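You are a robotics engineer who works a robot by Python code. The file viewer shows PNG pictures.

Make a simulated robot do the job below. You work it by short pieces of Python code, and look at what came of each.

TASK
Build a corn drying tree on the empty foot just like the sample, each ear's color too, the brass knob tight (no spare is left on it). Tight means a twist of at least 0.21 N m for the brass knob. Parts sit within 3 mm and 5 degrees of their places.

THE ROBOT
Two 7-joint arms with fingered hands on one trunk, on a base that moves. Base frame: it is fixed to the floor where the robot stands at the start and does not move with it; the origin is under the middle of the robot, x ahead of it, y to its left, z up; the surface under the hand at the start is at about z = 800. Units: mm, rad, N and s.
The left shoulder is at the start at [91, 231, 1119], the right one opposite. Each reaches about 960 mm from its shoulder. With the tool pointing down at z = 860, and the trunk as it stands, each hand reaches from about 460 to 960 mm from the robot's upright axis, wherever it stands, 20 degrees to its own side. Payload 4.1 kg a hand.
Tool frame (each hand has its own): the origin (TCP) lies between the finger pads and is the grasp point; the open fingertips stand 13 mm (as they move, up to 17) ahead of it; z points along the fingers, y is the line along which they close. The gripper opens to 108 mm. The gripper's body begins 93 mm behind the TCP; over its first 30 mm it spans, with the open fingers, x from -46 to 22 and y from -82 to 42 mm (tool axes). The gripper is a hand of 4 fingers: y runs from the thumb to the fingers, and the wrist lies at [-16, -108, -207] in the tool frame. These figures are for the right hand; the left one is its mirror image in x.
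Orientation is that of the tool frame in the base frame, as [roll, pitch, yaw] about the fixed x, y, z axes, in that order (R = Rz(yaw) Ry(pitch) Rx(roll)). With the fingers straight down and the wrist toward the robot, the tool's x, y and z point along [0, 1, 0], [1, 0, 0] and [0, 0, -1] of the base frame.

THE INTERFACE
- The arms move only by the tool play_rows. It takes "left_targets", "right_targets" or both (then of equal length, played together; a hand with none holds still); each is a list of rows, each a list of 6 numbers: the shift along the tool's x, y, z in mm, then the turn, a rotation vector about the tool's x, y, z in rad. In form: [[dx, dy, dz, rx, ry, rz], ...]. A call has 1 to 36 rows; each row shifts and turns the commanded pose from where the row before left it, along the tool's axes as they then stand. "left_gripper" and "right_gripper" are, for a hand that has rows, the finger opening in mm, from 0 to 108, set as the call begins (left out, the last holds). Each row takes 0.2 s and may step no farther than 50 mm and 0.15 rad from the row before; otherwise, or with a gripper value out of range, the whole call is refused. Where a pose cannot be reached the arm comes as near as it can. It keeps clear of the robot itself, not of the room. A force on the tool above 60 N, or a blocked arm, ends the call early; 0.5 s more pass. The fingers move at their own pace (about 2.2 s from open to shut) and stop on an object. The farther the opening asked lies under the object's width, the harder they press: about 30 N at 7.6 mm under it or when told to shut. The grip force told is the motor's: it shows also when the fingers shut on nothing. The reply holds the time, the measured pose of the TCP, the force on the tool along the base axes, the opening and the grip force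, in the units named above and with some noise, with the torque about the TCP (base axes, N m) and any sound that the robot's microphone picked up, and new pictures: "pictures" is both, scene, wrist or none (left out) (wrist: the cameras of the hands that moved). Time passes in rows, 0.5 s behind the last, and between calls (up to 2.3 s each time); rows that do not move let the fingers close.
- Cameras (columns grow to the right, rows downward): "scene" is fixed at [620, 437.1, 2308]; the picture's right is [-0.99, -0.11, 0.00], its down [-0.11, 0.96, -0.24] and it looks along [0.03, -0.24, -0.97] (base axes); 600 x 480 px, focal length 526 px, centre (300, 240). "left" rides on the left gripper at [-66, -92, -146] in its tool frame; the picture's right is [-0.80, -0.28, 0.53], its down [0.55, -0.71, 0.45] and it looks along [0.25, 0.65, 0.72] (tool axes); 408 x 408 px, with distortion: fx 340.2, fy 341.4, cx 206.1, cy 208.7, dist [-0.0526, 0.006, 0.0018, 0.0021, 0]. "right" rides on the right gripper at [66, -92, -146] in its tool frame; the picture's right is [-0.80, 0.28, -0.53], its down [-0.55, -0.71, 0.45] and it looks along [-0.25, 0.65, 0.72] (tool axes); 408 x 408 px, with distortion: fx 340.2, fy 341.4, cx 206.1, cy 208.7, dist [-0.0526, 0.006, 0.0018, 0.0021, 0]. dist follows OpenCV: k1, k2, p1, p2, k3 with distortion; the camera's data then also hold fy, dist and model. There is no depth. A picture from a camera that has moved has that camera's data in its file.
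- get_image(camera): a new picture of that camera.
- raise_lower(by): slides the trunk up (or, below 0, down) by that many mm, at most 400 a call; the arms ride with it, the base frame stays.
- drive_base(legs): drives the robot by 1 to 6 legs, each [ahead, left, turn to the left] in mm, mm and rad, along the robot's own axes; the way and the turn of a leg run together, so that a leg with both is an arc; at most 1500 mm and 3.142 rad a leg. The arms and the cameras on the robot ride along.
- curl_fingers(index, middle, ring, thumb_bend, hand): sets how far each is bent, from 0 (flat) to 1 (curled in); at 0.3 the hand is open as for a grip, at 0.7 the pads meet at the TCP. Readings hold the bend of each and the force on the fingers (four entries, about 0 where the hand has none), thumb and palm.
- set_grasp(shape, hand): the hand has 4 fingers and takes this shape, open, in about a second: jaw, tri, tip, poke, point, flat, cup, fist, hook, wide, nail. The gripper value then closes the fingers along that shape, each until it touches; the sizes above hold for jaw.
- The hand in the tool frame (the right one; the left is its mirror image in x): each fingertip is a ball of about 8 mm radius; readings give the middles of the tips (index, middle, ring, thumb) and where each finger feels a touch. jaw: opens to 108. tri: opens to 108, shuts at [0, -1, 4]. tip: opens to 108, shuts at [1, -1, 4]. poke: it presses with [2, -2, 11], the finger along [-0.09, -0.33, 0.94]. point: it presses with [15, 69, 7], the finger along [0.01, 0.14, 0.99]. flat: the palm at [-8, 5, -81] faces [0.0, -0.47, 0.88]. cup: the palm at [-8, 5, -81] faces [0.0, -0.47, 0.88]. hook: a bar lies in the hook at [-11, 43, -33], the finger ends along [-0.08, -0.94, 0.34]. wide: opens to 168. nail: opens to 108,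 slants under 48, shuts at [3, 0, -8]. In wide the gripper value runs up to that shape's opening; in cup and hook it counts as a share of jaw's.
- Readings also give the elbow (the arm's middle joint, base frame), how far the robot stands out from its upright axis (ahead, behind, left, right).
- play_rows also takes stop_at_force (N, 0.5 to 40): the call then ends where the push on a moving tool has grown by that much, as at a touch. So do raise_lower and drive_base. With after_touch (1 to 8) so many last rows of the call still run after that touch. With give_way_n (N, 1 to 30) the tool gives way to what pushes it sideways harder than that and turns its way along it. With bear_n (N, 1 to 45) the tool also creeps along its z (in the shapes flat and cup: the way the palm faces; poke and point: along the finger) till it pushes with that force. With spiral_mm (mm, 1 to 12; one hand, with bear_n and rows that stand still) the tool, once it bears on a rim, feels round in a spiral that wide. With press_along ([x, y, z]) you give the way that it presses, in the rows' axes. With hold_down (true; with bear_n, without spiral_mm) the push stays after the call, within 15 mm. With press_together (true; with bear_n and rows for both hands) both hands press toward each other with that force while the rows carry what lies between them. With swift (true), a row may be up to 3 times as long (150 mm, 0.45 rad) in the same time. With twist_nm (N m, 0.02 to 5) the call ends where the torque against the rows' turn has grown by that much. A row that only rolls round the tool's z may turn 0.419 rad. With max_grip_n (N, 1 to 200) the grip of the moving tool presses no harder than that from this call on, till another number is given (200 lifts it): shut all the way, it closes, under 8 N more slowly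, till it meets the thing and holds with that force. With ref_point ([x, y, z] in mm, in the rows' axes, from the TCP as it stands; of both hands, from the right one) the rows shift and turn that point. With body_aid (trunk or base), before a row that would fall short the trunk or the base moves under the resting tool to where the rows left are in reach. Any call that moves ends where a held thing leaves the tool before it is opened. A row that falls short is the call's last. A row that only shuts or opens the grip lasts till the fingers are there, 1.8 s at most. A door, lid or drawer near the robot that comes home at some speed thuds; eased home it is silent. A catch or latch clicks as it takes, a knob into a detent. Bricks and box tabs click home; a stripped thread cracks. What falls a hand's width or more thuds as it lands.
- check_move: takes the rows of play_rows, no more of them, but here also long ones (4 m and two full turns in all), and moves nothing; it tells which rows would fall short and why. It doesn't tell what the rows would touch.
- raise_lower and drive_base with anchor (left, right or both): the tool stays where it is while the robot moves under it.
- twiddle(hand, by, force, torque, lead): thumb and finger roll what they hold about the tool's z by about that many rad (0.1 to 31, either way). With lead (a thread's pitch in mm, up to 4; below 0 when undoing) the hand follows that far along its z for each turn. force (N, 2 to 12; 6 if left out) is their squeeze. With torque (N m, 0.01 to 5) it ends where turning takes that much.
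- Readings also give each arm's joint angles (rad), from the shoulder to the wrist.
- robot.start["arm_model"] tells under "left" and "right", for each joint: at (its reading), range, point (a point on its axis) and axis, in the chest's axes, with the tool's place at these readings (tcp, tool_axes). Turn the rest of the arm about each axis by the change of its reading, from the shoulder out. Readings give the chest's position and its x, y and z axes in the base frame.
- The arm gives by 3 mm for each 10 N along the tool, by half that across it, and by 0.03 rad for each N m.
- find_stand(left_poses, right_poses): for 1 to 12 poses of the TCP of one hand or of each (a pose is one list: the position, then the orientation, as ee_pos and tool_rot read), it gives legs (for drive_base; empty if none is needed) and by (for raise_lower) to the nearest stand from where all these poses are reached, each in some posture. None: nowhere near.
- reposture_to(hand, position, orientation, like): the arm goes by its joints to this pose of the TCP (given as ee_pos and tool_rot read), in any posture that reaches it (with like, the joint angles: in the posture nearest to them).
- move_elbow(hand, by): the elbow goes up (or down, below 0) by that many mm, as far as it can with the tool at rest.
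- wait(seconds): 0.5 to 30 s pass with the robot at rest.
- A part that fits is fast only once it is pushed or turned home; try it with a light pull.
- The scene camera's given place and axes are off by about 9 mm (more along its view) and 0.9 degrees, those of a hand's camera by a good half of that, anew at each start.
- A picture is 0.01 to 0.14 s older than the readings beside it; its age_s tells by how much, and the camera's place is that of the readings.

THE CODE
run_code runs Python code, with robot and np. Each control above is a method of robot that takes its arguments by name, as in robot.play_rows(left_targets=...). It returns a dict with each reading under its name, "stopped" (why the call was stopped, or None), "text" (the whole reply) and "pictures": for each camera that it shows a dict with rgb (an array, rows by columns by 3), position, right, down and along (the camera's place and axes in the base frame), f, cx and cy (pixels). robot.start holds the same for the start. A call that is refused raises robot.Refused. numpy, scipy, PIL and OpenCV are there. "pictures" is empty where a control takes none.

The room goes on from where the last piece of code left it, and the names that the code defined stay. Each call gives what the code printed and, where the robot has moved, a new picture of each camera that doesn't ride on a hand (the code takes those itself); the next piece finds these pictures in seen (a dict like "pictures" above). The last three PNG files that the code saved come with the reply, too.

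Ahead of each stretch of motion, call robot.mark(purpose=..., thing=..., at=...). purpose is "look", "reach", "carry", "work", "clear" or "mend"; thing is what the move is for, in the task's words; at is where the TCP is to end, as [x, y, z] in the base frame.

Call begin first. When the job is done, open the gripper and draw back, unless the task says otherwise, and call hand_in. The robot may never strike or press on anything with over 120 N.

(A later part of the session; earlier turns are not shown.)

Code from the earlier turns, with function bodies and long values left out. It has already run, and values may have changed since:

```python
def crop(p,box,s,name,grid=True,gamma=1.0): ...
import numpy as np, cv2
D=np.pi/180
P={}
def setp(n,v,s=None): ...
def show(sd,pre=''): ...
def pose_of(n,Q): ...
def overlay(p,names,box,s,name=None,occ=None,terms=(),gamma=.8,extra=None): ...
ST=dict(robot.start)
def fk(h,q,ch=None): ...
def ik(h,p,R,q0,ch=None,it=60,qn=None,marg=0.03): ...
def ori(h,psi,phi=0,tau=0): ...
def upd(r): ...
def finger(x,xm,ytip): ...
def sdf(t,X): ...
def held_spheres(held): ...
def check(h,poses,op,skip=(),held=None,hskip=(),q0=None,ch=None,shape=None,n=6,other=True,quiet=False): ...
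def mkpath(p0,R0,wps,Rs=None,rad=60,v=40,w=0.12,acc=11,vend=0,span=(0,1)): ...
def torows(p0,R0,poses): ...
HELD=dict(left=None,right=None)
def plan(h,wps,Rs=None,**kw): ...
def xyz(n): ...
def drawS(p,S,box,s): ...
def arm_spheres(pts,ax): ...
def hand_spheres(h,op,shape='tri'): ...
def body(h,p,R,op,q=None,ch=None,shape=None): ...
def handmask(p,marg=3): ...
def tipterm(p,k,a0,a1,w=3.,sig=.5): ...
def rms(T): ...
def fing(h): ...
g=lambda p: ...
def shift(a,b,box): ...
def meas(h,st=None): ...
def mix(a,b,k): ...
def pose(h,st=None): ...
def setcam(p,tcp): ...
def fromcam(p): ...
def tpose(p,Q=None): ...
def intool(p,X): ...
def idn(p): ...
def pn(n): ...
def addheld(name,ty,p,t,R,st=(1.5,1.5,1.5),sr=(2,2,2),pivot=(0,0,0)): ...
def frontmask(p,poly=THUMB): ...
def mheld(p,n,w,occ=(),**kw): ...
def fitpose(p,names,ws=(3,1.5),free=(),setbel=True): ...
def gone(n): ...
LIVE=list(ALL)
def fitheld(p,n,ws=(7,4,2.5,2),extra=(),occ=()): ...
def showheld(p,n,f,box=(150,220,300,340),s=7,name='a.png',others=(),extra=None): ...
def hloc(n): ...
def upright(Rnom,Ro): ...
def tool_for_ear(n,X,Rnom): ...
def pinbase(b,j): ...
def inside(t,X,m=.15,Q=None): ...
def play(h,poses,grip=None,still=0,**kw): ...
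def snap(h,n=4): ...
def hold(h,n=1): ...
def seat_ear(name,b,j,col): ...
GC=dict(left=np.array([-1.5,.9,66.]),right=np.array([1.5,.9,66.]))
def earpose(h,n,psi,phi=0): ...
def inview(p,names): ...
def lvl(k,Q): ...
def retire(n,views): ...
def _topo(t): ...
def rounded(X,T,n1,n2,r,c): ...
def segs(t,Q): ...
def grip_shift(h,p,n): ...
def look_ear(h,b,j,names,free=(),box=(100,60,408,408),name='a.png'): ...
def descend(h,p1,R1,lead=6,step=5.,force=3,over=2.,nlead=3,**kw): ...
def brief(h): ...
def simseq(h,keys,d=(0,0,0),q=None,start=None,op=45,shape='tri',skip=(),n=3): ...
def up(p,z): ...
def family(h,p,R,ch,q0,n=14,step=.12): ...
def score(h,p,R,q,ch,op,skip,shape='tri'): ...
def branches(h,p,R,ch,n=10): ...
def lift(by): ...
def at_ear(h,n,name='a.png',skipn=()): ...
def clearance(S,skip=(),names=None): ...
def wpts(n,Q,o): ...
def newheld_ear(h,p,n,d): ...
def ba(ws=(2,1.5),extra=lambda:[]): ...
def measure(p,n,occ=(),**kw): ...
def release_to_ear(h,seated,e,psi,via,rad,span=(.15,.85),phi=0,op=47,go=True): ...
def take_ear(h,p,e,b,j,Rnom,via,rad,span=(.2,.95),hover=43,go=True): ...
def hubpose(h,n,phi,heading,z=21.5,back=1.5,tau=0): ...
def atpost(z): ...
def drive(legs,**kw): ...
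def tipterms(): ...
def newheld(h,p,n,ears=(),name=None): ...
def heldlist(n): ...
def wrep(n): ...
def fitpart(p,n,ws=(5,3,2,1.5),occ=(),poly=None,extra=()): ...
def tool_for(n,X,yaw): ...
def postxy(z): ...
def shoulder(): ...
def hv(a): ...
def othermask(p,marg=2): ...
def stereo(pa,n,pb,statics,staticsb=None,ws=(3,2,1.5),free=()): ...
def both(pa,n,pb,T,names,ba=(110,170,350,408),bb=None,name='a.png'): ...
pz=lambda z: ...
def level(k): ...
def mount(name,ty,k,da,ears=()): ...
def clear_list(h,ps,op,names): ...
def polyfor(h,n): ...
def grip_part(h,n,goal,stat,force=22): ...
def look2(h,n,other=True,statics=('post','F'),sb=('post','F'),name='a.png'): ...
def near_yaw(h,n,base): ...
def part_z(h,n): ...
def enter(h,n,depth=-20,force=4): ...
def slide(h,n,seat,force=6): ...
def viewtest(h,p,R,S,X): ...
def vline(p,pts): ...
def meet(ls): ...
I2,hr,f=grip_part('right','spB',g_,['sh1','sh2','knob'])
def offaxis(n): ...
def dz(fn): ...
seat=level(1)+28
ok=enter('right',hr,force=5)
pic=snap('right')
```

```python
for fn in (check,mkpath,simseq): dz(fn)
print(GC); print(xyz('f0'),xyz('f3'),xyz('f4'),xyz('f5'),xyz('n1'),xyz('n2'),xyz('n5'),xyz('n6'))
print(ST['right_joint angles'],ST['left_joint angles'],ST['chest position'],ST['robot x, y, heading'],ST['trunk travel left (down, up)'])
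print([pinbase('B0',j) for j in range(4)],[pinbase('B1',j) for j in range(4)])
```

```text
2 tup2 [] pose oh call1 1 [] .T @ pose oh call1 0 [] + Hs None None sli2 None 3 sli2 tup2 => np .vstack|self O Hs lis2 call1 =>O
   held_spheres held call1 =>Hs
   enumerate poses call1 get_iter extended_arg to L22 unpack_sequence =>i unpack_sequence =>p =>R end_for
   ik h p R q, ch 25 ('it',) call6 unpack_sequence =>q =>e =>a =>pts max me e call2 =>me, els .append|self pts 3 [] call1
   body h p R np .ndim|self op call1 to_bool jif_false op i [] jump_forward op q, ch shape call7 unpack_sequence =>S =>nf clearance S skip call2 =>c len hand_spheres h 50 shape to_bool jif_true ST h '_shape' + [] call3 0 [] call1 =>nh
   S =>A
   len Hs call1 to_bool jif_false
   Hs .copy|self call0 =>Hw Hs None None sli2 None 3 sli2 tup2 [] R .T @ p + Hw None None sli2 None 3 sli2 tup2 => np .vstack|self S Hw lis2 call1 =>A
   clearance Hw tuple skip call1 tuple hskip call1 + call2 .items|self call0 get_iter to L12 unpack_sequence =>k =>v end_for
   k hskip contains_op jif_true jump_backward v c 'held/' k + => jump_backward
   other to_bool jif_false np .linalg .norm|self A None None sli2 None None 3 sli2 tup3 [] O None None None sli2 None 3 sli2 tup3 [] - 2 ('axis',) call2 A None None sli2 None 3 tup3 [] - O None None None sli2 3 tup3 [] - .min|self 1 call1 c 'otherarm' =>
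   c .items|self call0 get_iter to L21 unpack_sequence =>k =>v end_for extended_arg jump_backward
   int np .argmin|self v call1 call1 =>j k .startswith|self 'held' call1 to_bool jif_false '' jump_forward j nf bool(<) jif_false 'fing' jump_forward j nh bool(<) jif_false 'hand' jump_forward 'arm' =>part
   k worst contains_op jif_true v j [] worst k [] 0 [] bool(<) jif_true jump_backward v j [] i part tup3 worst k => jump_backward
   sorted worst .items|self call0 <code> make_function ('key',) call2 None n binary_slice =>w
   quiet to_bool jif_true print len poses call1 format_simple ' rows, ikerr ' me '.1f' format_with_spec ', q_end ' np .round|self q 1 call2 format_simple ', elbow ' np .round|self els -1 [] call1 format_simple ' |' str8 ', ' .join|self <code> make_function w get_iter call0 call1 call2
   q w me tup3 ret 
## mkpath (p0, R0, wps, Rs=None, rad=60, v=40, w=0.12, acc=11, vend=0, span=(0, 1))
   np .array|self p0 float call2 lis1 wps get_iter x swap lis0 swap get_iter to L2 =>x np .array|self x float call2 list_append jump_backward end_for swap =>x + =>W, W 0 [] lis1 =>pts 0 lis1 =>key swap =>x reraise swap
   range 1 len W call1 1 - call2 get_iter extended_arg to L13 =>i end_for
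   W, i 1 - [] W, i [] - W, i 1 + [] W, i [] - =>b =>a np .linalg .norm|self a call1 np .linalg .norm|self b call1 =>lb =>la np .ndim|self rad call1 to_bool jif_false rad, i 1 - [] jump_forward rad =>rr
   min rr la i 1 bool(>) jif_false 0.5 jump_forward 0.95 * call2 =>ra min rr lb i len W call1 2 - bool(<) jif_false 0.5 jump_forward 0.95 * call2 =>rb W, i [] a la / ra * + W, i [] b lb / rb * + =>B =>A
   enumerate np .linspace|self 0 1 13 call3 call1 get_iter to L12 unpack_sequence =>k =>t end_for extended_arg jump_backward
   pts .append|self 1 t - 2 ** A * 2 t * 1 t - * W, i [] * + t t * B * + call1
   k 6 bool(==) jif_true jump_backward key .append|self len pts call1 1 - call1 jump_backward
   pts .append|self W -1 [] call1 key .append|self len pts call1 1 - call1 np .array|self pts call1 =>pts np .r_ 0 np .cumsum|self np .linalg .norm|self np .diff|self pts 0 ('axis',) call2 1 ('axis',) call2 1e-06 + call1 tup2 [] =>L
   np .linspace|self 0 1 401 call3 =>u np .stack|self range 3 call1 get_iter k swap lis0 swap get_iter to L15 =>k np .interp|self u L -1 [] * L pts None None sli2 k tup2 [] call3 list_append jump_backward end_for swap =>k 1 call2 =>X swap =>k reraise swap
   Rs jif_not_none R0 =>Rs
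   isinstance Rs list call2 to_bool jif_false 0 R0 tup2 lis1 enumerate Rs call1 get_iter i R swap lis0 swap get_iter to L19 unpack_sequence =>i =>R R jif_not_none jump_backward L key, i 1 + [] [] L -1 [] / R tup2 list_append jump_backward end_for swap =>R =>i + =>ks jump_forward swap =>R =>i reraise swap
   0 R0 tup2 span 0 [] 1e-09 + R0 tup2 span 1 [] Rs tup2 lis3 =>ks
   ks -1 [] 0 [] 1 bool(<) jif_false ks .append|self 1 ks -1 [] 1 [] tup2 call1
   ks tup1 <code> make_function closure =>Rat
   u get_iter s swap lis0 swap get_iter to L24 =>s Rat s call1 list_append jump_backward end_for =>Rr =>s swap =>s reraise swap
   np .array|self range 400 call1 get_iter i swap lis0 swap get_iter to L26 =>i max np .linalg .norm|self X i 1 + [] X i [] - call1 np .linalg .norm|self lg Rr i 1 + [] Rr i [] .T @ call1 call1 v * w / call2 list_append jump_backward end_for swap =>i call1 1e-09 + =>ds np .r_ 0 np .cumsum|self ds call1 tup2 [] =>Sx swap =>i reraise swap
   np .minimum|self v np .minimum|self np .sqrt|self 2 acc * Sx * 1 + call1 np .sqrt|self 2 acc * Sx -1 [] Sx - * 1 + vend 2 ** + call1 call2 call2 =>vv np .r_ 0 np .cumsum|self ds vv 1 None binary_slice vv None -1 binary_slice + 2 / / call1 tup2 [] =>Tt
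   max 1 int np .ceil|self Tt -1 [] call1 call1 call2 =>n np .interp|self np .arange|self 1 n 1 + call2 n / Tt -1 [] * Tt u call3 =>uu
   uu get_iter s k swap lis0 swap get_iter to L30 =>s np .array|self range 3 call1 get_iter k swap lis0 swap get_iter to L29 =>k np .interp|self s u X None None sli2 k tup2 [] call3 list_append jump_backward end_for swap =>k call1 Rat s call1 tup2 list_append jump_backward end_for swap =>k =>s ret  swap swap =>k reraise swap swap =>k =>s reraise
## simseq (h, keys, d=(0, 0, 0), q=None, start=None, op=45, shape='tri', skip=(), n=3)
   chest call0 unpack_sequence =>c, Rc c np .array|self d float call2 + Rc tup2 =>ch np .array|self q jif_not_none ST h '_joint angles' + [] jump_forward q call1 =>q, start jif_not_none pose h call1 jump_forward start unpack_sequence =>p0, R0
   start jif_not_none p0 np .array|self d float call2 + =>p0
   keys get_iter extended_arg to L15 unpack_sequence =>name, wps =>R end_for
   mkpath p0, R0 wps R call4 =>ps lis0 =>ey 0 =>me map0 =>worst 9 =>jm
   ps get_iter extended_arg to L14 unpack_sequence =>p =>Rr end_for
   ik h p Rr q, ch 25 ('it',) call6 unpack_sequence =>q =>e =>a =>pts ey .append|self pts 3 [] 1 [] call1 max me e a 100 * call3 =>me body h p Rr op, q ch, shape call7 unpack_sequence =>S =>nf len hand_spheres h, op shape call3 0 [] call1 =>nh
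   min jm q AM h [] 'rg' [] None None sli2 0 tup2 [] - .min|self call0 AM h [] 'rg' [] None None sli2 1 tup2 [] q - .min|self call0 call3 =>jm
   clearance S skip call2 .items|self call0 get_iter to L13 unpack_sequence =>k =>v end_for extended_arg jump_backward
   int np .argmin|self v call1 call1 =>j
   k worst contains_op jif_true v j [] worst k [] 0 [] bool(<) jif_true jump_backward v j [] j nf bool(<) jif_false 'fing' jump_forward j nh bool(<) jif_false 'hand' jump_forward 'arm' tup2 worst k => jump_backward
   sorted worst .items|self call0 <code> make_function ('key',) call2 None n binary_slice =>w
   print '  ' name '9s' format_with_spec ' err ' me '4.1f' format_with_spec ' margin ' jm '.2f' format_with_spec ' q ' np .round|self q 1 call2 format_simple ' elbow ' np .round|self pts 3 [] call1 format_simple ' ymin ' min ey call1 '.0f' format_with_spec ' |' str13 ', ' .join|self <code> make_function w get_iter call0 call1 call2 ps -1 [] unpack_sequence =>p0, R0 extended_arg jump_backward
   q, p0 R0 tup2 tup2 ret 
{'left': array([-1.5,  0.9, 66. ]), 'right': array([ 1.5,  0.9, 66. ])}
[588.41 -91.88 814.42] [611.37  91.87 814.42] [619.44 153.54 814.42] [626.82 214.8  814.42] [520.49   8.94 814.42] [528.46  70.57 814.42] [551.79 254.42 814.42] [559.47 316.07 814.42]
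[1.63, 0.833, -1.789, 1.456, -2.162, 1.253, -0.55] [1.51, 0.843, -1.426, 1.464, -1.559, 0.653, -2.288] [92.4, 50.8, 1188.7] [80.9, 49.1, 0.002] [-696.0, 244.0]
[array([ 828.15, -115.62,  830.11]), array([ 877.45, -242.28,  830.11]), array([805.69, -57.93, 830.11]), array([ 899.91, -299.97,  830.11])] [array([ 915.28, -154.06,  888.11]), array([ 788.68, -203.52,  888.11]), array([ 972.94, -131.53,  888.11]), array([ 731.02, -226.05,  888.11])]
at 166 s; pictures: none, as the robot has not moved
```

```python
mount('P1','sp',1,0); HELD['right']=None
print(xyz('P1'),xyz(hr))
p0,R0=pose('right')
bk2=-hv(21.4)
pb=pinbase('B0',1)
for e in ('n1','f3'):
    print(e)
    pg,Rg=earpose('right',e,83)
    for psi in (60,70,80,90):
        R1=ori('right',psi,0); p1=pb+[0,0,62]-R1@np.array([1.5,0.9,0])
        keys=[('retreat',[p0+[0,0,115]+8*bk2,np.array([700,-200,1050.])],R0),('to ear',[up(pg,990),pg],Rg),('carry',[up(pg,1070),up(p1,1070)],R1),('down',[p1],R1)]
        if psi==60: simseq('right',keys,op=47,skip=(e,'P1','P0'))
        else:
            import io,contextlib
            f_=io.StringIO()
            with contextlib.redirect_stdout(f_): simseq('right',keys,op=47,skip=(e,'P1','P0'),n=5)
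            print(psi,'\n'.join(f_.getvalue().split('\n')[2:4]))
```

```text
[ 852.43 -178.87  904.3 ] [ 852.08 -179.25 1013.71]
n1
  retreat   err  0.0 margin 0.47 q [ 1.9  1.1 -1.8  2.  -2.   1.5 -0.4] elbow [ 446. -410. 1367.] ymin -410 | post:14hand, B1:19fing, e13:34hand
  to ear    err  0.1 margin 0.19 q [ 1.8  0.5 -1.8  2.3 -2.2  1.4 -0.7] elbow [ 553. -206. 1301.] ymin -408 | n2:41fing, RK:54fing, e13:56fing
  carry     err  0.1 margin 0.22 q [ 1.8  1.  -1.8  1.2 -1.7  1.1 -2. ] elbow [ 490. -368. 1341.] ymin -382 | post:30fing, n2:41fing, RK:60fing
  down      err  0.0 margin 0.72 q [ 1.6  0.9 -1.8  1.2 -1.9  0.9 -1.8] elbow [ 520. -355. 1257.] ymin -368 | e03:3fing, post:11hand, B1:16fing
70   carry     err  0.1 margin 0.21 q [ 1.8  1.  -1.8  1.2 -1.7  1.  -2.2] elbow [ 481. -383. 1338.] ymin -395 | post:28fing, n2:41fing, RK:60fing, f0:62fing, wallx:62fing
  down      err  0.0 margin 0.73 q [ 1.6  0.9 -1.8  1.2 -1.8  0.8 -2. ] elbow [ 511. -371. 1256.] ymin -383 | e03:3fing, post:19hand, B1:22fing, B0:33fing, Se12:45hand
80   carry     err  0.1 margin 0.21 q [ 1.8  1.1 -1.7  1.2 -1.6  0.9 -2.4] elbow [ 474. -397. 1332.] ymin -408 | post:27fing, n2:41fing, RK:60fing, wallx:62fing, f0:62fing
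  down      err  0.0 margin 0.61 q [ 1.5  1.  -1.8  1.2 -1.8  0.7 -2.2] elbow [ 503. -384. 1252.] ymin -397 | e03:6fing, post:25hand, B1:29fing, B0:33fing, Se12:47hand
90   carry     err  0.1 margin 0.20 q [ 1.7  1.1 -1.7  1.2 -1.5  0.9 -2.7] elbow [ 469. -407. 1323.] ymin -419 | post:26fing, n2:41fing, RK:60fing, f0:62fing, wallx:62fing
  down      err  0.0 margin 0.35 q [ 1.5  1.  -1.8  1.2 -1.6  0.6 -2.5] elbow [ 496. -397. 1244.] ymin -408 | e03:11fing, Se30:19arm, post:30hand, B0:33fing, B1:36fing
f3
  retreat   err  0.0 margin 0.47 q [ 1.9  1.1 -1.8  2.  -2.   1.5 -0.4] elbow [ 446. -410. 1367.] ymin -410 | post:14hand, B1:19fing, e13:34hand
  to ear    err  0.0 margin 0.43 q [ 1.8  0.4 -1.8  1.9 -2.1  1.3 -1. ] elbow [ 556. -170. 1292.] ymin -407 | n2:28fing, n3:30fing, f4:41fing
  carry     err  0.1 margin 0.61 q [ 1.8  1.  -1.7  1.2 -1.7  1.1 -2. ] elbow [ 490. -370. 1337.] ymin -370 | post:24fing, n2:29fing, n3:32fing
  down      err  0.0 margin 0.76 q [ 1.6  0.9 -1.8  1.2 -1.9  0.9 -1.8] elbow [ 519. -358. 1252.] ymin -370 | e03:3fing, post:11hand, B1:16fing
70   carry     err  0.1 margin 0.62 q [ 1.8  1.  -1.7  1.2 -1.7  1.1 -2.2] elbow [ 482. -386. 1332.] ymin -386 | post:24fing, n2:29fing, n3:32fing, f4:41fing, RK:60fing
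  down      err  0.0 margin 0.78 q [ 1.5  0.9 -1.8  1.2 -1.9  0.8 -2. ] elbow [ 510. -374. 1250.] ymin -386 | e03:3fing, post:19hand, B1:22fing, B0:33fing, Se12:45hand
80   carry     err  0.1 margin 0.60 q [ 1.7  1.1 -1.7  1.2 -1.6  1.  -2.4] elbow [ 475. -400. 1325.] ymin -400 | post:24fing, n2:29fing, n3:32fing, f4:41fing, RK:60fing
  down      err  0.0 margin 0.61 q [ 1.5  1.  -1.8  1.2 -1.8  0.7 -2.2] elbow [ 502. -389. 1245.] ymin -400 | e03:6fing, post:25hand, B1:29fing, B0:33fing, Se12:47hand
90   carry     err  0.1 margin 0.35 q [ 1.7  1.1 -1.7  1.2 -1.5  0.9 -2.7] elbow [ 470. -411. 1315.] ymin -411 | post:24fing, n2:29fing, n3:32fing, f4:41fing, RK:60fing
  down      err  0.0 margin 0.35 q [ 1.5  1.  -1.7  1.2 -1.7  0.6 -2.5] elbow [ 494. -401. 1235.] ymin -412 | e03:11fing, Se30:19arm, post:30hand, B0:33fing, Sk:34arm
at 166 s; pictures: none, as the robot has not moved
```

```python
p0,R0=pose('right')
pg,Rg=earpose('right','f3',83)
for wps,span in (([p0+[0,0,120]+10*bk2,np.array([715,-170,1055.]),up(pg,1030),pg],(0.25,0.8)),([p0+[0,0,125]+10*bk2,up(pg,1040),pg],(0.25,0.8))):
    ps=plan('right',wps,Rg,rad=[45,90,80][-len(wps)+1:] if len(wps)==4 else [45,90],span=span)
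    check('right',ps,48,skip=('f3','P1'),n=8)
    clear_list('right',ps,48,['P1','post','e13','f3'])
for psi in (80,86,92):
  for phi in (0,-4):
    for op in (22,42):
        R1=ori('right',psi,phi); p1=pb+[0,0,62]-R1@np.array([1.5,0.9,0])
        S,nf=body('right',p1,R1,op); c=clearance(S,names=['e03','post','B1'])
        print(psi,phi,op,{k:(round(v.min()),(R1.T@(S[v.argmin(),:3]-p1)).round().tolist()) for k,v in c.items()})
```

```text
22 rows, ikerr 0.0, q_end [ 1.8  0.4 -1.8  1.9 -2.1  1.3 -1. ], elbow [ 556. -170. 1292.] | post:14@0hand, B1:19@0fing, n2:28@21fing, n3:30@21fing, e13:34@0hand, f4:41@21fing, otherarm:41@15fing, P0:44@0fing
    P1 [8, 11, 29, 62, 94, 112, 128, 139, 151, 163, 175, 187, 203, 222, 246, 273, 292, 296, 291, 290, 289, 289]
    post [13, 14, 14, 15, 21, 42, 71, 94, 110, 124, 140, 159, 179, 201, 229, 261, 287, 297, 297, 297, 297, 297]
    e13 [33, 40, 56, 78, 85, 75, 62, 67, 81, 99, 119, 141, 165, 192, 222, 252, 274, 278, 274, 271, 270, 269]
    f3 [255, 266, 285, 311, 326, 308, 286, 260, 236, 214, 194, 176, 158, 143, 128, 111, 84, 51, 23, 13, 11, 10]
21 rows, ikerr 0.0, q_end [ 1.8  0.4 -1.8  1.9 -2.1  1.3 -1. ], elbow [ 556. -171. 1290.] | otherarm:-2@9hand, post:11@4fing, B1:19@0fing, n2:28@20fing, n3:30@20fing, e13:34@0hand, f4:41@20fing, P0:45@0fing
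    P1 [8, 11, 32, 66, 96, 102, 112, 127, 144, 160, 179, 199, 221, 246, 272, 292, 296, 291, 290, 289, 289]
    post [13, 14, 14, 15, 11, 22, 50, 75, 101, 124, 148, 172, 198, 227, 258, 285, 297, 297, 297, 297, 297]
    e13 [33, 41, 57, 80, 93, 92, 99, 112, 127, 144, 163, 184, 206, 230, 255, 274, 278, 274, 271, 270, 269]
    f3 [256, 267, 287, 315, 322, 290, 256, 229, 206, 186, 168, 153, 139, 128, 113, 88, 55, 25, 13, 11, 10]
80 0 22 {'table': (80, [9.0, 19.0, 4.0]), 'wallx': (68, [11.0, 47.0, -35.0]), 'wally': (372, [-29.0, 24.0, -80.0]), 'sign': (401, [70.0, -101.0, -156.0]), 'e03': (6, [-28.0, 31.0, -29.0]), 'post': (25, [3.0, -28.0, -111.0]), 'B1': (29, [-0.0, -34.0, -24.0])}
80 0 42 {'table': (80, [9.0, 29.0, 4.0]), 'wallx': (63, [11.0, 52.0, -31.0]), 'wally': (372, [-29.0, 24.0, -80.0]), 'sign': (401, [70.0, -101.0, -156.0]), 'e03': (6, [-28.0, 31.0, -29.0]), 'post': (25, [3.0, -28.0, -111.0]), 'B1': (29, [-1.0, -37.0, -18.0])}
80 -4 22 {'table': (79, [10.0, 19.0, 4.0]), 'wallx': (68, [11.0, 47.0, -35.0]), 'wally': (377, [-29.0, 24.0, -80.0]), 'sign': (389, [70.0, -101.0, -156.0]), 'e03': (9, [-28.0, 31.0, -29.0]), 'post': (17, [1.0, -38.0, -118.0]), 'B1': (28, [-0.0, -34.0, -24.0])}
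80 -4 42 {'table': (79, [10.0, 29.0, 4.0]), 'wallx': (62, [11.0, 52.0, -31.0]), 'wally': (377, [-29.0, 24.0, -80.0]), 'sign': (389, [70.0, -101.0, -156.0]), 'e03': (9, [-28.0, 31.0, -29.0]), 'post': (17, [1.0, -38.0, -118.0]), 'B1': (28, [-1.0, -38.0, -25.0])}
86 0 22 {'table': (80, [10.0, 19.0, 4.0]), 'wallx': (69, [11.0, 47.0, -35.0]), 'wally': (373, [-16.0, -108.0, -207.0]), 'sign': (411, [70.0, -101.0, -156.0]), 'e03': (9, [-28.0, 31.0, -29.0]), 'post': (28, [3.0, -28.0, -111.0]), 'B1': (33, [-0.0, -31.0, -17.0])}
86 0 42 {'table': (80, [9.0, 29.0, 4.0]), 'wallx': (63, [11.0, 52.0, -31.0]), 'wally': (373, [-16.0, -108.0, -207.0]), 'sign': (411, [70.0, -101.0, -156.0]), 'e03': (9, [-28.0, 31.0, -29.0]), 'post': (28, [3.0, -28.0, -111.0]), 'B1': (33, [-1.0, -37.0, -18.0])}
86 -4 22 {'table': (79, [10.0, 19.0, 4.0]), 'wallx': (68, [11.0, 47.0, -35.0]), 'wally': (379, [-29.0, 24.0, -80.0]), 'sign': (399, [70.0, -101.0, -156.0]), 'e03': (12, [-28.0, 31.0, -29.0]), 'post': (21, [3.0, -28.0, -111.0]), 'B1': (31, [-0.0, -34.0, -24.0])}
86 -4 42 {'table': (79, [9.0, 29.0, 4.0]), 'wallx': (63, [11.0, 52.0, -31.0]), 'wally': (379, [-29.0, 24.0, -80.0]), 'sign': (399, [70.0, -101.0, -156.0]), 'e03': (12, [-28.0, 31.0, -29.0]), 'post': (21, [3.0, -28.0, -111.0]), 'B1': (31, [-1.0, -38.0, -25.0])}
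92 0 22 {'table': (80, [10.0, 19.0, 4.0]), 'wallx': (69, [-9.0, 47.0, -35.0]), 'wally': (361, [-16.0, -108.0, -207.0]), 'sign': (421, [10.0, 37.0, -8.0]), 'e03': (12, [-28.0, 24.0, -30.0]), 'post': (31, [5.0, -18.0, -104.0]), 'B1': (36, [-0.0, -31.0, -17.0])}
92 0 42 {'table': (80, [9.0, 29.0, 4.0]), 'wallx': (63, [-9.0, 52.0, -31.0]), 'wally': (361, [-16.0, -108.0, -207.0]), 'sign': (420, [9.0, 35.0, -0.0]), 'e03': (12, [-28.0, 24.0, -30.0]), 'post': (31, [5.0, -18.0, -104.0]), 'B1': (37, [-1.0, -37.0, -18.0])}
92 -4 22 {'table': (79, [10.0, 19.0, 4.0]), 'wallx': (69, [-9.0, 47.0, -35.0]), 'wally': (376, [-16.0, -108.0, -207.0]), 'sign': (411, [70.0, -101.0, -156.0]), 'e03': (14, [-28.0, 24.0, -30.0]), 'post': (24, [5.0, -18.0, -104.0]), 'B1': (35, [-0.0, -34.0, -24.0])}
92 -4 42 {'table': (79, [9.0, 29.0, 4.0]), 'wallx': (63, [-9.0, 52.0, -31.0]), 'wally': (376, [-16.0, -108.0, -207.0]), 'sign': (411, [70.0, -101.0, -156.0]), 'e03': (14, [-28.0, 24.0, -30.0]), 'post': (24, [5.0, -18.0, -104.0]), 'B1': (35, [-1.0, -38.0, -25.0])}
at 166 s; pictures: none, as the robot has not moved
```

```python
p0,R0=pose('right')
pg,Rg=earpose('right','f3',83)
wps=[p0+[0,0,120]+10*bk2,np.array([715,-170,1055.]),up(pg,1030),pg]
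ps=plan('right',wps,Rg,rad=[45,90,80],span=(0.25,0.8))
robot.mark(purpose='clear',thing='spacer',at=wps[0].round().tolist())
play('right',[],grip=48,still=2)
robot.mark(purpose='reach',thing='red ear',at=pg.round().tolist())
play('right',ps)
pic=at_ear('right','f3')
```

```text
t=167.9 stop=None right: pos=[ 853.1 -180.3  928.7] rpy=[179.5 -29.1  19.3] F=[0.6, 1.1, -0.4] T=[0.02, 0.0, 0.03] open=47.9 grip=0.1 elbow=[524.9, -336.5, 1277.0] chestz=1188.8
   err [2.03 1.29 1.9 ] [-0.06 -0.04  0.12] mean F [-0.15, -0.06, 0.67]
t=173.1 stop=None right: pos=[611.4  91.  882.2] rpy=[-179.9    0.    83. ] F=[0.1, -0.2, -0.5] T=[-0.01, 0.03, 0.02] open=47.8 grip=0.1 elbow=[553.9, -173.4, 1290.8] chestz=1187.8
   err [1.1  0.51 1.78] [0.01 0.09 0.02] mean F None
i61: tx=1.34(0.04) ty=-0.25(0.03) tz=0.41(0.08) rx=0.09(0.04) ry=-0.14(0.03) rz=0.19(0.02)
rms 0.56 ear in tool [ 0.95 -0.98 67.28] [ 1.11 -0.9   5.28]
at 173 s; pictures: scene, a.png
```

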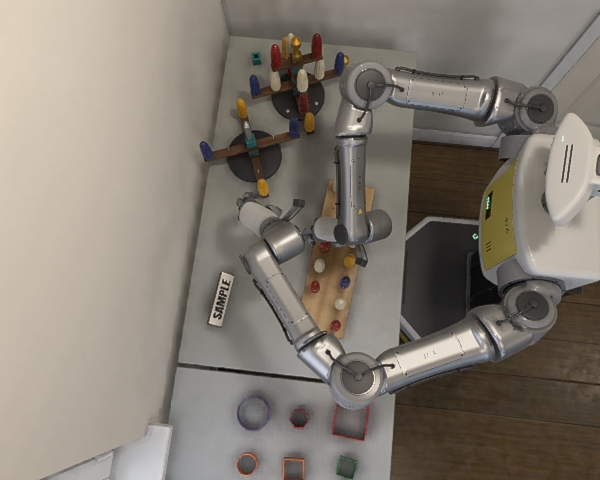

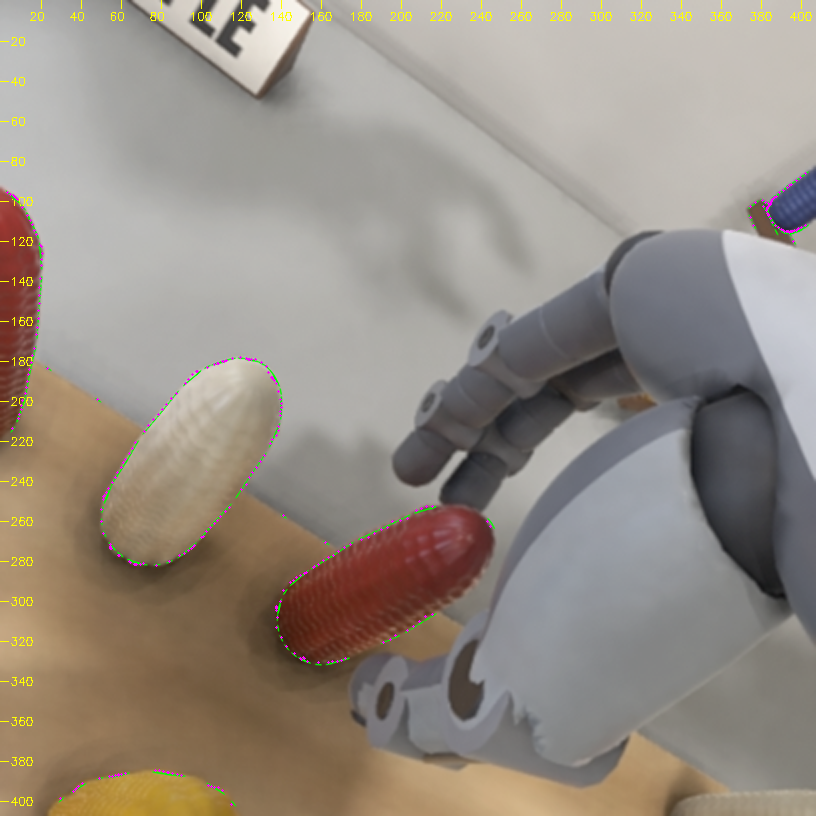

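```python
Rn=ori('right',86,0)
via=lambda a,b:[up(a,1072),np.array([815,-240,1078.]),up(b,1030)]
take_ear('right',pic,'f3','B0',1,Rn,via,[80,50,50],span=(0.2,0.8),go=False)
```

```text
21 rows, ikerr 0.0, q_end [ 1.6  1.  -1.7  1.2 -1.7  0.7 -2.4], elbow [ 487. -404. 1267.] | held/B0:11@20, otherarm:13@6hand, held/table:32@0, held/f4:32@0, post:32@20hand, e03:33@20fing
NOT MOVED
at 173 s; pictures: none, as the robot has not moved
```

```python
via=lambda a,b:[up(a,1005),np.array([660,-110,1065.]),np.array([815,-240,1082.]),up(b,1030)]
take_ear('right',pic,'f3','B0',1,Rn,via,[55,80,50,50],span=(0.2,0.8),go=False)
print(LIVE.count('f3'))
```

```text
21 rows, ikerr 0.0, q_end [ 1.6  1.  -1.8  1.2 -1.7  0.7 -2.4], elbow [ 488. -401. 1273.] | held/B0:11@20, held/table:31@0, held/f4:32@0, post:32@20hand, e03:33@20fing, held/e03:33@20
NOT MOVED
1
at 173 s; pictures: none, as the robot has not moved
```

```python
n=take_ear('right',pic,'f3','B0',1,Rn,via,[55,80,50,50],span=(0.2,0.8))
pic=look_ear('right','B0',1,['B0','B1','P0','P1','F','e03','e12'])
```

```text
21 rows, ikerr 0.0, q_end [ 1.6  1.  -1.8  1.2 -1.7  0.7 -2.4], elbow [ 488. -401. 1273.] | held/B0:11@20, held/table:31@0, held/f4:32@0, post:32@20hand, e03:33@20fing, held/e03:33@20
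t=174.9 stop=None right: pos=[610.5  90.8 883.7] rpy=[-179.9   -0.1   83. ] F=[0.3, -0.8, -0.2] T=[-0.02, -0.02, 0.01] open=15.2 grip=8.6 elbow=[553.9, -173.4, 1290.8] chestz=1187.8
   err [0.21 0.33 2.01] [-0.01  0.17 -0.22] mean F [0.17, -0.17, 0.45]
t=180.5 stop=None right: pos=[ 872.9 -246.6  938.3] rpy=[178.8  -0.2  85.5] F=[0.2, 0.4, 0.2] T=[0.02, -0.03, 0.05] open=16.4 grip=8.2 elbow=[486.2, -402.1, 1270.9] chestz=1188.6
   err [-3.38 -2.21 -2.07] [ 0.23  0.02 -0.46] mean F None
   tips [[10.1, 14.8, 5.6], [-8.3, 14.2, 3.9], [-27.4, -4.0, -70.8], [-0.9, -20.3, 2.8]] ff [7.2, 1.6, 0.0, 0.0, 8.1, 0.0] {'right_touch': [[8.6, 9.2, 4.5], [-5.1, 8.8, 3.7], None, [0.1, -13.8, 4.2]]}
i62: tx=-0.93(0.13) ty=0.20(0.07) tz=2.08(0.15) rx=-0.71(0.05) ry=0.51(0.06) rz=-0.54(0.04)
in hand [ 4.25 -4.06 67.6 ] tilt [2.5 0.3 0. ] rms 0.76 0.85 75 | ear bottom - pin base [-6.41  0.6  43.62] tilt [1.71 0.28]
at 181 s; pictures: scene, a.png
```

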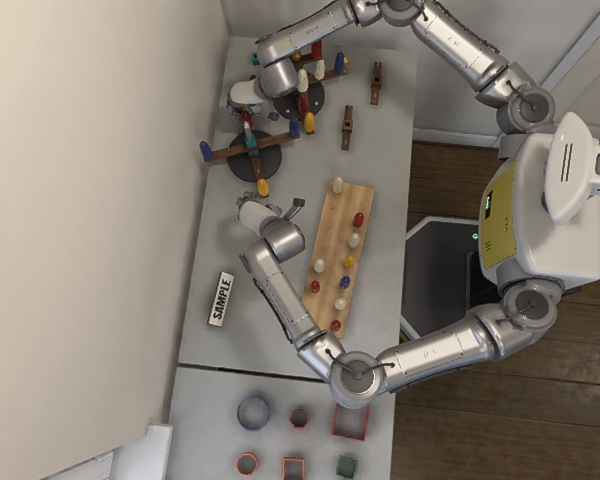

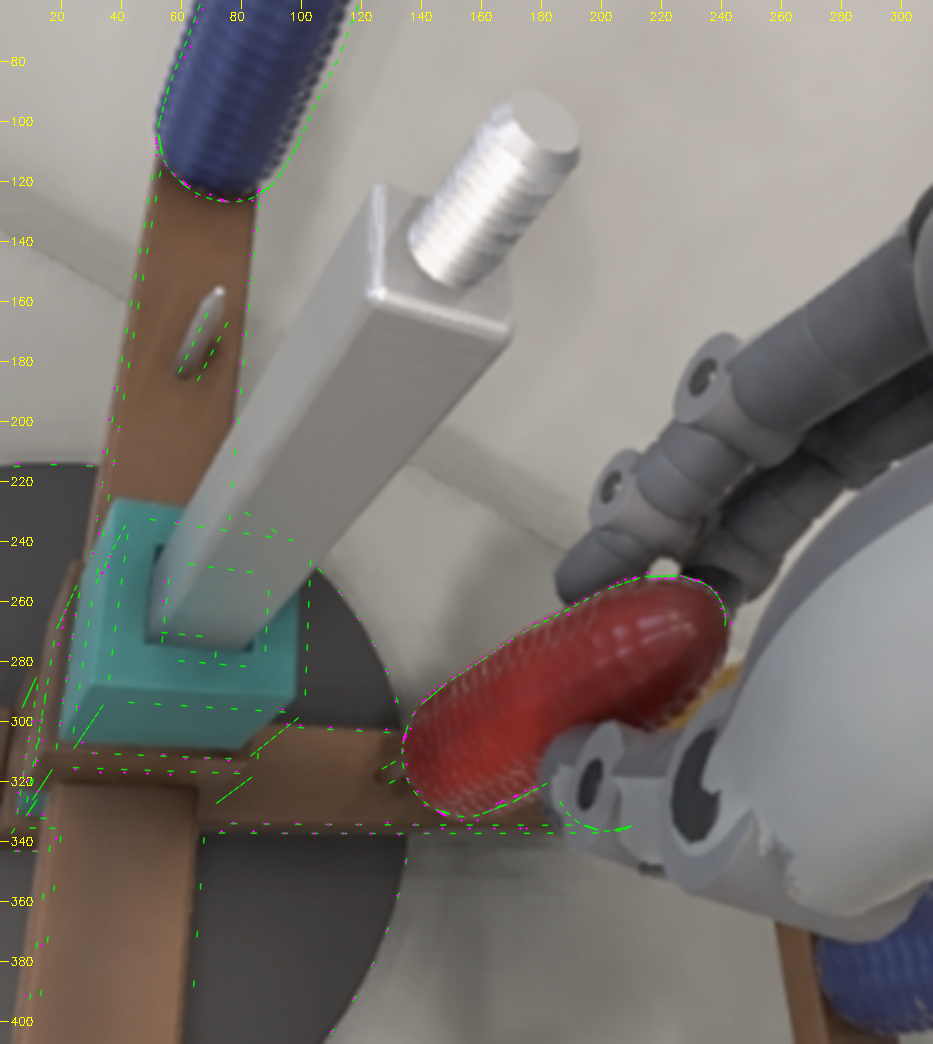

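```python
def refit(p,names,ws=(8,5,3,2,1.5),st=3.0,sr=0.4,free=(),init=None):
    for k in('tx','ty','tz'): setp(p['id']+'.'+k,0,st); P[p['id']+'.'+k]=0
    for k in('rx','ry','rz'): setp(p['id']+'.'+k,0,sr); P[p['id']+'.'+k]=0
    if init is not None:
        for k,v in zip(('tx','ty','tz'),init): P[p['id']+'.'+k]=v
    T,sd=fitpose(p,names,ws,free); show(sd); print('rms %.2f'%rms(T),sum(len(t.q) for t in T if hasattr(t,'q')))
    return T
names=['B0','B1','P0','P1','F','post','e12']
T=refit(pic,names)
print(tpose(pic)[0],meas('right')[0],xyz('hr')-pinbase('B0',1))
overlay(pic,names+['hr'],(0,60,311,408),3,'a.png',terms=T)
```

```text
i62: tx=-0.94(0.07) ty=-2.26(0.02) tz=-0.83(0.10) rx=-0.01(0.02) ry=-0.07(0.03) rz=-0.10(0.02)
rms 0.58 322
[ 873.83 -247.77  938.52] [ 872.9 -246.6  938.3] [-5.77 -1.05 40.73]
at 181 s; pictures: a.png
```

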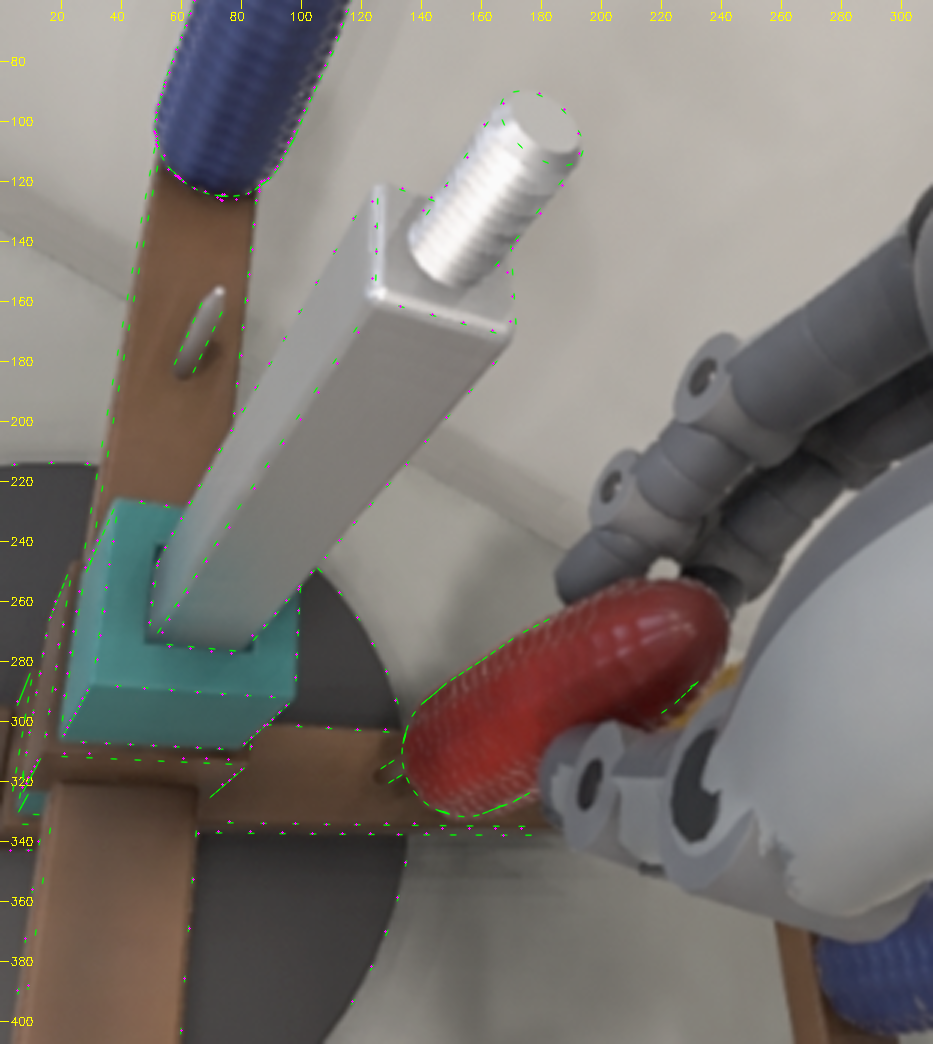

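```python
p1,R1=tool_for_ear('hr',pinbase('B0',1),Rn)
r=descend('right',p1,R1,lead=6)
pic=snap('right'); crop(pic,(0,60,311,408),3,'a.png')
```

```text
t=183.2 stop=None right: pos=[ 879.1 -242.7  898.4] rpy=[177.9   0.2  86.1] F=[-0.2, -0.6, 2.5] T=[0.01, 0.03, 0.0] open=16.7 grip=10.7 elbow=[495.4, -396.6, 1249.0] chestz=1188.6
   err [0.82 3.53 2.55] [0.16 0.4  0.06] mean F None
   above seat by -2.0
at 183 s; pictures: scene, a.png
```

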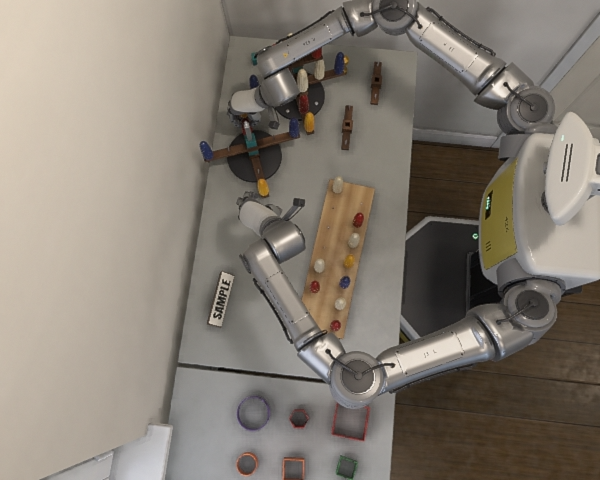

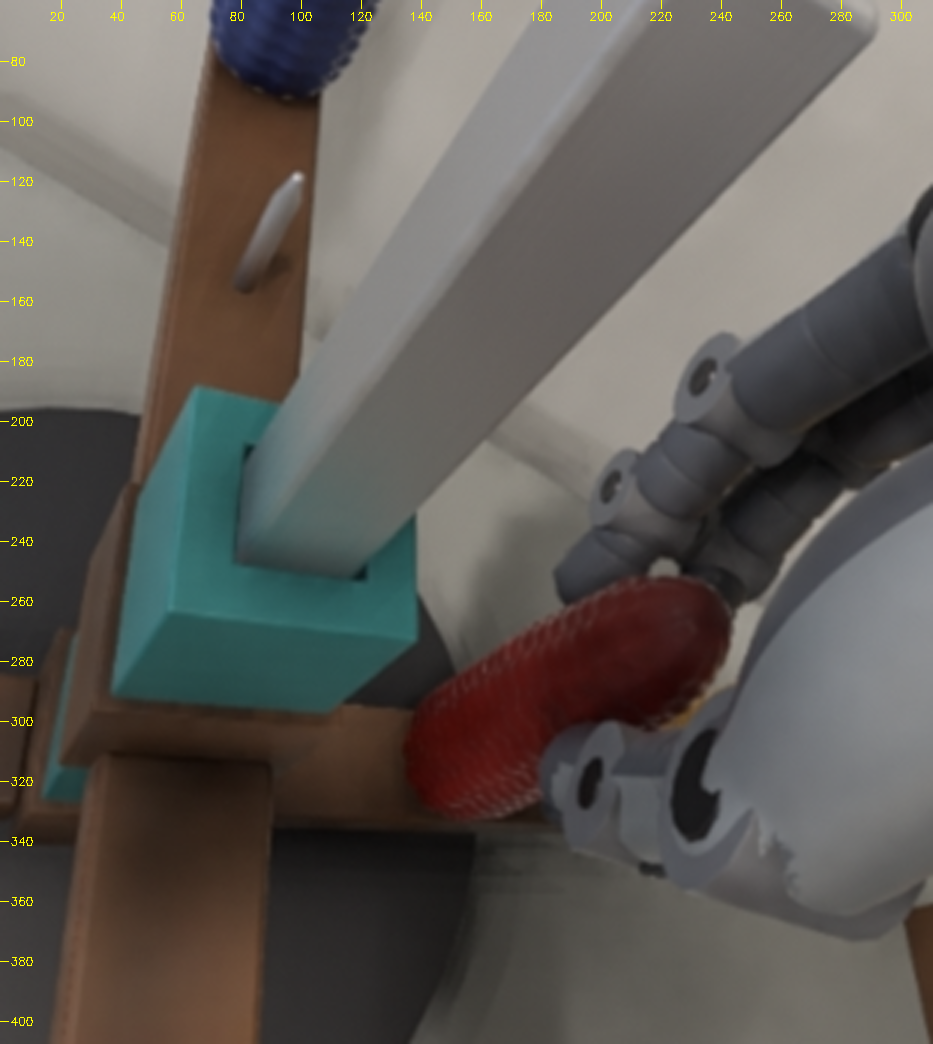

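```python
pic['occ']=LIVE+['hr']
T=refit(pic,['B0','B1','P0','P1','F','post','e12'],ws=(6,4,2,1.5)); f,sd=fitheld(pic,'hr'); print('ear-pin',xyz('hr')-pinbase('B0',1),pose_of('hr',P)[1][:2,2]/D)
seat_ear('e01','B0',1,'red')
# left hand at hover with bar 3
Rl=ori('left',-68.6,20); pl=postxy(shoulder()+26+21.5)
ql=ik('left',pl,Rl,np.array(ST['left_joint angles']),it=200); print(ql[0].round(2),ql[1:3])
SL,_=body('left',pl,Rl,32,ql[0])
X=postxy(shoulder()+20)
res=[]
qf=np.array([1.6,1.0,-1.7,1.3,1.6,-0.9,0.3])
for x in (760,800,840):
 for y in (-300,-340,-380,-420):
  for z in (1130,1170):
   for psi in (104,125,145,165):
    for phi in (0,15,30):
     for tau in (0,15):
        p=np.array([x,y,z],float); R=ori('right',psi,phi,tau)
        uv,dist,cl=viewtest('right',p,R,SL,X)
        if not(25<uv[0]<190 and 30<uv[1]<380) or cl<8: continue
        q,e,a,pts=ik('right',p,R,qf,it=60)
        if e>1 or a>0.01: continue
        S,nf=body('right',p,R,48,q); c=min(v.min() for v in clearance(S).values())
        co=(np.linalg.norm(S[:,None,:3]-SL[None,:,:3],axis=2)-S[:,None,3]-SL[None,:,3]).min()
        if c>30 and co>45: res.append((dist,x,y,z,psi,phi,tau,uv.tolist(),cl,round(c),round(co),q.round(1).tolist(),pts[3].round().tolist()))
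res.sort(); print(len(res))
for r_ in res[:25]: print(r_)
```

```text
i63: tx=0.67(0.06) ty=1.21(0.02) tz=0.99(0.07) rx=0.10(0.02) ry=0.15(0.03) rz=0.33(0.02)
rms 0.72 294
ear-pin [ 1.66  0.23 -0.32] [-1.41  0.61]
[ 1.86  0.06 -1.5   0.59 -1.79  1.11 -1.63] (np.float64(0.04761685202305746), np.float64(3.091028147025851e-05))
65
(296, 840, -300, 1130, 104, 15, 15, [81.0, 192.0], 8, 62, 66, [1.7, 1.1, -1.5, 1.1, 2.1, -1.2, 0.1], [464.0, -412.0, 1326.0])
(304, 840, -300, 1130, 125, 15, 15, [129.0, 170.0], 9, 56, 81, [1.7, 1.0, -1.4, 0.8, 2.2, -1.5, -0.3], [499.0, -369.0, 1313.0])
(311, 840, -300, 1170, 104, 0, 15, [50.0, 179.0], 8, 92, 58, [1.8, 1.1, -1.6, 1.2, 1.9, -1.3, 0.3], [457.0, -401.0, 1361.0])
(313, 840, -340, 1130, 104, 15, 15, [47.0, 162.0], 9, 36, 95, [1.7, 1.1, -1.5, 1.0, 2.1, -1.3, 0.0], [463.0, -415.0, 1322.0])
(313, 840, -300, 1130, 104, 30, 15, [112.0, 220.0], 10, 61, 93, [1.6, 1.1, -1.4, 0.9, 2.3, -1.4, 0.0], [478.0, -405.0, 1301.0])
(318, 840, -300, 1130, 145, 15, 0, [152.0, 199.0], 8, 50, 73, [1.6, 1.0, -1.3, 0.7, 2.3, -1.5, -0.7], [495.0, -383.0, 1293.0])
(320, 840, -300, 1130, 125, 30, 0, [130.0, 230.0], 9, 52, 86, [1.5, 1.1, -1.3, 0.8, 2.4, -1.4, -0.3], [478.0, -412.0, 1284.0])
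(320, 840, -300, 1130, 165, 0, 0, [175.0, 191.0], 8, 53, 56, [1.6, 1.0, -1.2, 0.9, 2.2, -1.5, -1.1], [487.0, -395.0, 1297.0])
(321, 840, -380, 1130, 125, 0, 15, [69.0, 55.0], 8, 39, 107, [1.7, 1.1, -1.5, 1.0, 2.0, -1.3, -0.4], [463.0, -413.0, 1326.0])
(323, 840, -340, 1130, 125, 15, 15, [110.0, 134.0], 10, 34, 113, [1.7, 0.9, -1.4, 0.6, 2.2, -1.6, -0.5], [507.0, -357.0, 1308.0])
(332, 840, -300, 1170, 104, 15, 15, [86.0, 211.0], 9, 89, 75, [1.8, 1.1, -1.5, 1.0, 2.1, -1.3, 0.1], [466.0, -401.0, 1342.0])
(334, 840, -340, 1130, 104, 30, 15, [82.0, 196.0], 12, 34, 129, [1.6, 1.0, -1.4, 0.7, 2.3, -1.5, -0.1], [488.0, -394.0, 1296.0])
(339, 840, -380, 1130, 145, 0, 15, [149.0, 62.0], 9, 46, 114, [1.7, 1.0, -1.4, 0.8, 2.1, -1.5, -0.8], [485.0, -390.0, 1316.0])
(339, 840, -300, 1170, 125, 15, 15, [128.0, 190.0], 9, 80, 83, [1.7, 0.9, -1.4, 0.7, 2.2, -1.6, -0.4], [504.0, -349.0, 1330.0])
(342, 840, -340, 1130, 145, 15, 0, [143.0, 166.0], 10, 30, 108, [1.6, 0.9, -1.2, 0.4, 2.2, -1.7, -0.9], [514.0, -352.0, 1292.0])
(343, 800, -340, 1130, 104, 30, 15, [113.0, 168.0], 8, 36, 120, [1.6, 1.2, -1.4, 1.0, 2.3, -1.3, -0.0], [438.0, -449.0, 1306.0])
(345, 840, -340, 1130, 165, 0, 0, [180.0, 159.0], 10, 38, 81, [1.6, 1.0, -1.2, 0.7, 2.2, -1.6, -1.2], [493.0, -386.0, 1296.0])
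(347, 800, -340, 1130, 125, 30, 15, [172.0, 148.0], 10, 30, 107, [1.6, 0.9, -1.3, 0.5, 2.3, -1.8, -0.5], [511.0, -358.0, 1293.0])
(347, 840, -340, 1170, 104, 15, 15, [55.0, 183.0], 9, 89, 110, [1.7, 1.1, -1.5, 0.9, 2.1, -1.4, 0.0], [467.0, -402.0, 1338.0])
(348, 840, -300, 1170, 104, 30, 15, [122.0, 238.0], 10, 86, 85, [1.7, 1.0, -1.4, 0.8, 2.3, -1.4, 0.0], [482.0, -392.0, 1318.0])
(350, 840, -300, 1170, 145, 15, 0, [144.0, 222.0], 8, 89, 77, [1.7, 0.9, -1.3, 0.6, 2.3, -1.6, -0.7], [502.0, -364.0, 1313.0])
(350, 840, -300, 1170, 165, 0, 0, [157.0, 210.0], 8, 109, 51, [1.7, 1.0, -1.2, 0.8, 2.2, -1.6, -1.1], [491.0, -379.0, 1316.0])
(353, 840, -380, 1130, 125, 15, 0, [66.0, 142.0], 10, 32, 147, [1.6, 1.2, -1.3, 0.9, 2.3, -1.3, -0.5], [453.0, -437.0, 1298.0])
(353, 840, -300, 1170, 125, 30, 0, [134.0, 254.0], 9, 86, 92, [1.6, 1.0, -1.3, 0.7, 2.4, -1.5, -0.3], [482.0, -399.0, 1303.0])
(354, 840, -380, 1130, 145, 0, 0, [122.0, 106.0], 9, 41, 119, [1.6, 1.2, -1.3, 1.0, 2.2, -1.3, -0.8], [451.0, -438.0, 1302.0])
at 183 s; pictures: none, as the robot has not moved
```

```python
def simjoint(h,qa,qb,op=48,n=25,show_=False):
    pa=fk(h,qa)[0]; pb_=fk(h,qb)[0]; dev=0; worst={}; zmin=1e9; xmax=0
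    o='left' if h=='right' else 'right'
    SO,_=body(o,*pose(o),50,np.array(ST[o+'_joint angles']))
    for s in np.linspace(0,1,n):
        q=qa+(qb-qa)*s; f=fk(h,q); p,R=f[0],f[1]
        d=pb_-pa; t=np.clip((p-pa)@d/(d@d+1e-9),0,1); dev=max(dev,np.linalg.norm(p-pa-t*d)); zmin=min(zmin,p[2])
        S,nf=body(h,p,R,op,q)
        c={k:v.min() for k,v in clearance(S).items()}
        c['other']=(np.linalg.norm(S[:,None,:3]-SO[None,:,:3],axis=2)-S[:,None,3]-SO[None,:,3]).min()
        for k,v in c.items(): worst[k]=min(worst.get(k,1e9),v)
        if show_: print(round(s,2),p.round(),f[2][3].round())
    return round(dev),round(zmin-min(pa[2],pb_[2])),[(k,round(v)) for k,v in sorted(worst.items(),key=lambda x:x[1])[:4]]
qn=np.array(ST['right_joint angles'])
p0,R0=pose('right')
for S0,RS in (((800,-270,1150),(86,0,10)),((760,-280,1170),(86,0,25)),((740,-290,1190),(70,0,35)),((760,-290,1170),(86,0,45))):
    ps=mkpath(p0,R0,[p0+[0,0,200],np.array(S0,float)],ori('right',*RS),span=(0.5,1))
    q=qn
    for p,R in ps: q=ik('right',p,R,q,it=25)[0]
    print(S0,RS,q.round(2))
    for W,RW in (((840,-305,1150),(110,15,15)),((800,-320,1160),(110,25,20)),((780,-310,1180),(104,25,25))):
        qw,e,a,pts=ik('right',np.array(W,float),ori('right',*RW),np.array([1.7,1.1,-1.5,1.1,2.1,-1.2,0.1]),it=100)
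        print('   ',W,RW,qw.round(1),simjoint('right',q,qw),viewtest('right',np.array(W,float),ori('right',*RW),SL,X))
```

```text
(800, -270, 1150) (86, 0, 10) [ 1.85  1.22 -1.68  1.25 -1.37  1.19 -2.67]
    (840, -305, 1150) (110, 15, 15) [ 1.7  1.1 -1.5  1.   2.1 -1.3 -0. ] (395, 0, [('wallx', -44), ('Se30', 69), ('wally', 162), ('other', 227)]) (array([ 92., 190.]), 318, 9)
    (800, -320, 1160) (110, 25, 20) [ 1.7  1.1 -1.4  0.9  2.3 -1.5 -0.1] (414, 0, [('wallx', -37), ('Se30', 53), ('Sk', 78), ('wally', 133)]) (array([146., 167.]), 351, 8)
    (780, -310, 1180) (104, 25, 25) [ 1.7  1.1 -1.5  1.   2.3 -1.6  0.1] (407, 0, [('wallx', -28), ('Se30', 75), ('wally', 149), ('other', 234)]) (array([164., 161.]), 366, 8)
(760, -280, 1170) (86, 0, 25) [ 1.86  1.17 -1.69  1.1  -1.22  1.47 -2.8 ]
    (840, -305, 1150) (110, 15, 15) [ 1.7  1.1 -1.5  1.   2.1 -1.3 -0. ] (411, 0, [('wallx', -51), ('Se30', 69), ('wally', 176), ('other', 237)]) (array([ 92., 190.]), 318, 9)
    (800, -320, 1160) (110, 25, 20) [ 1.7  1.1 -1.4  0.9  2.3 -1.5 -0.1] (429, -3, [('wallx', -43), ('Se30', 54), ('Sk', 81), ('wally', 135)]) (array([146., 167.]), 351, 8)
    (780, -310, 1180) (104, 25, 25) [ 1.7  1.1 -1.5  1.   2.3 -1.6  0.1] (422, 0, [('wallx', -35), ('wally', 151), ('other', 241), ('table', 344)]) (array([164., 161.]), 366, 8)
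(740, -290, 1190) (70, 0, 35) [ 1.88  1.14 -1.73  0.97 -1.16  1.67 -2.62]
    (840, -305, 1150) (110, 15, 15) [ 1.7  1.1 -1.5  1.   2.1 -1.3 -0. ] (419, 0, [('wallx', -55), ('Se30', 69), ('wally', 187), ('other', 251)]) (array([ 92., 190.]), 318, 9)
    (800, -320, 1160) (110, 25, 20) [ 1.7  1.1 -1.4  0.9  2.3 -1.5 -0.1] (438, -2, [('wallx', -47), ('Se30', 55), ('wally', 132), ('other', 257)]) (array([146., 167.]), 351, 8)
    (780, -310, 1180) (104, 25, 25) [ 1.7  1.1 -1.5  1.   2.3 -1.6  0.1] (431, -2, [('wallx', -39), ('wally', 149), ('other', 256), ('table', 352)]) (array([164., 161.]), 366, 8)
(760, -290, 1170) (86, 0, 45) [ 1.64  0.94 -1.2   0.65 -1.54  1.98 -2.97]
    (840, -305, 1150) (110, 15, 15) [ 1.7  1.1 -1.5  1.   2.1 -1.3 -0. ] (438, 0, [('wallx', -70), ('Se30', 69), ('wally', 194), ('other', 233)]) (array([ 92., 190.]), 318, 9)
    (800, -320, 1160) (110, 25, 20) [ 1.7  1.1 -1.4  0.9  2.3 -1.5 -0.1] (452, -2, [('wallx', -63), ('Se30', 56), ('wally', 136), ('other', 240)]) (array([146., 167.]), 351, 8)
    (780, -310, 1180) (104, 25, 25) [ 1.7  1.1 -1.5  1.   2.3 -1.6  0.1] (450, 0, [('wallx', -55), ('Se30', 74), ('wally', 155), ('other', 240)]) (array([164., 161.]), 366, 8)
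at 183 s; pictures: none, as the robot has not moved
```

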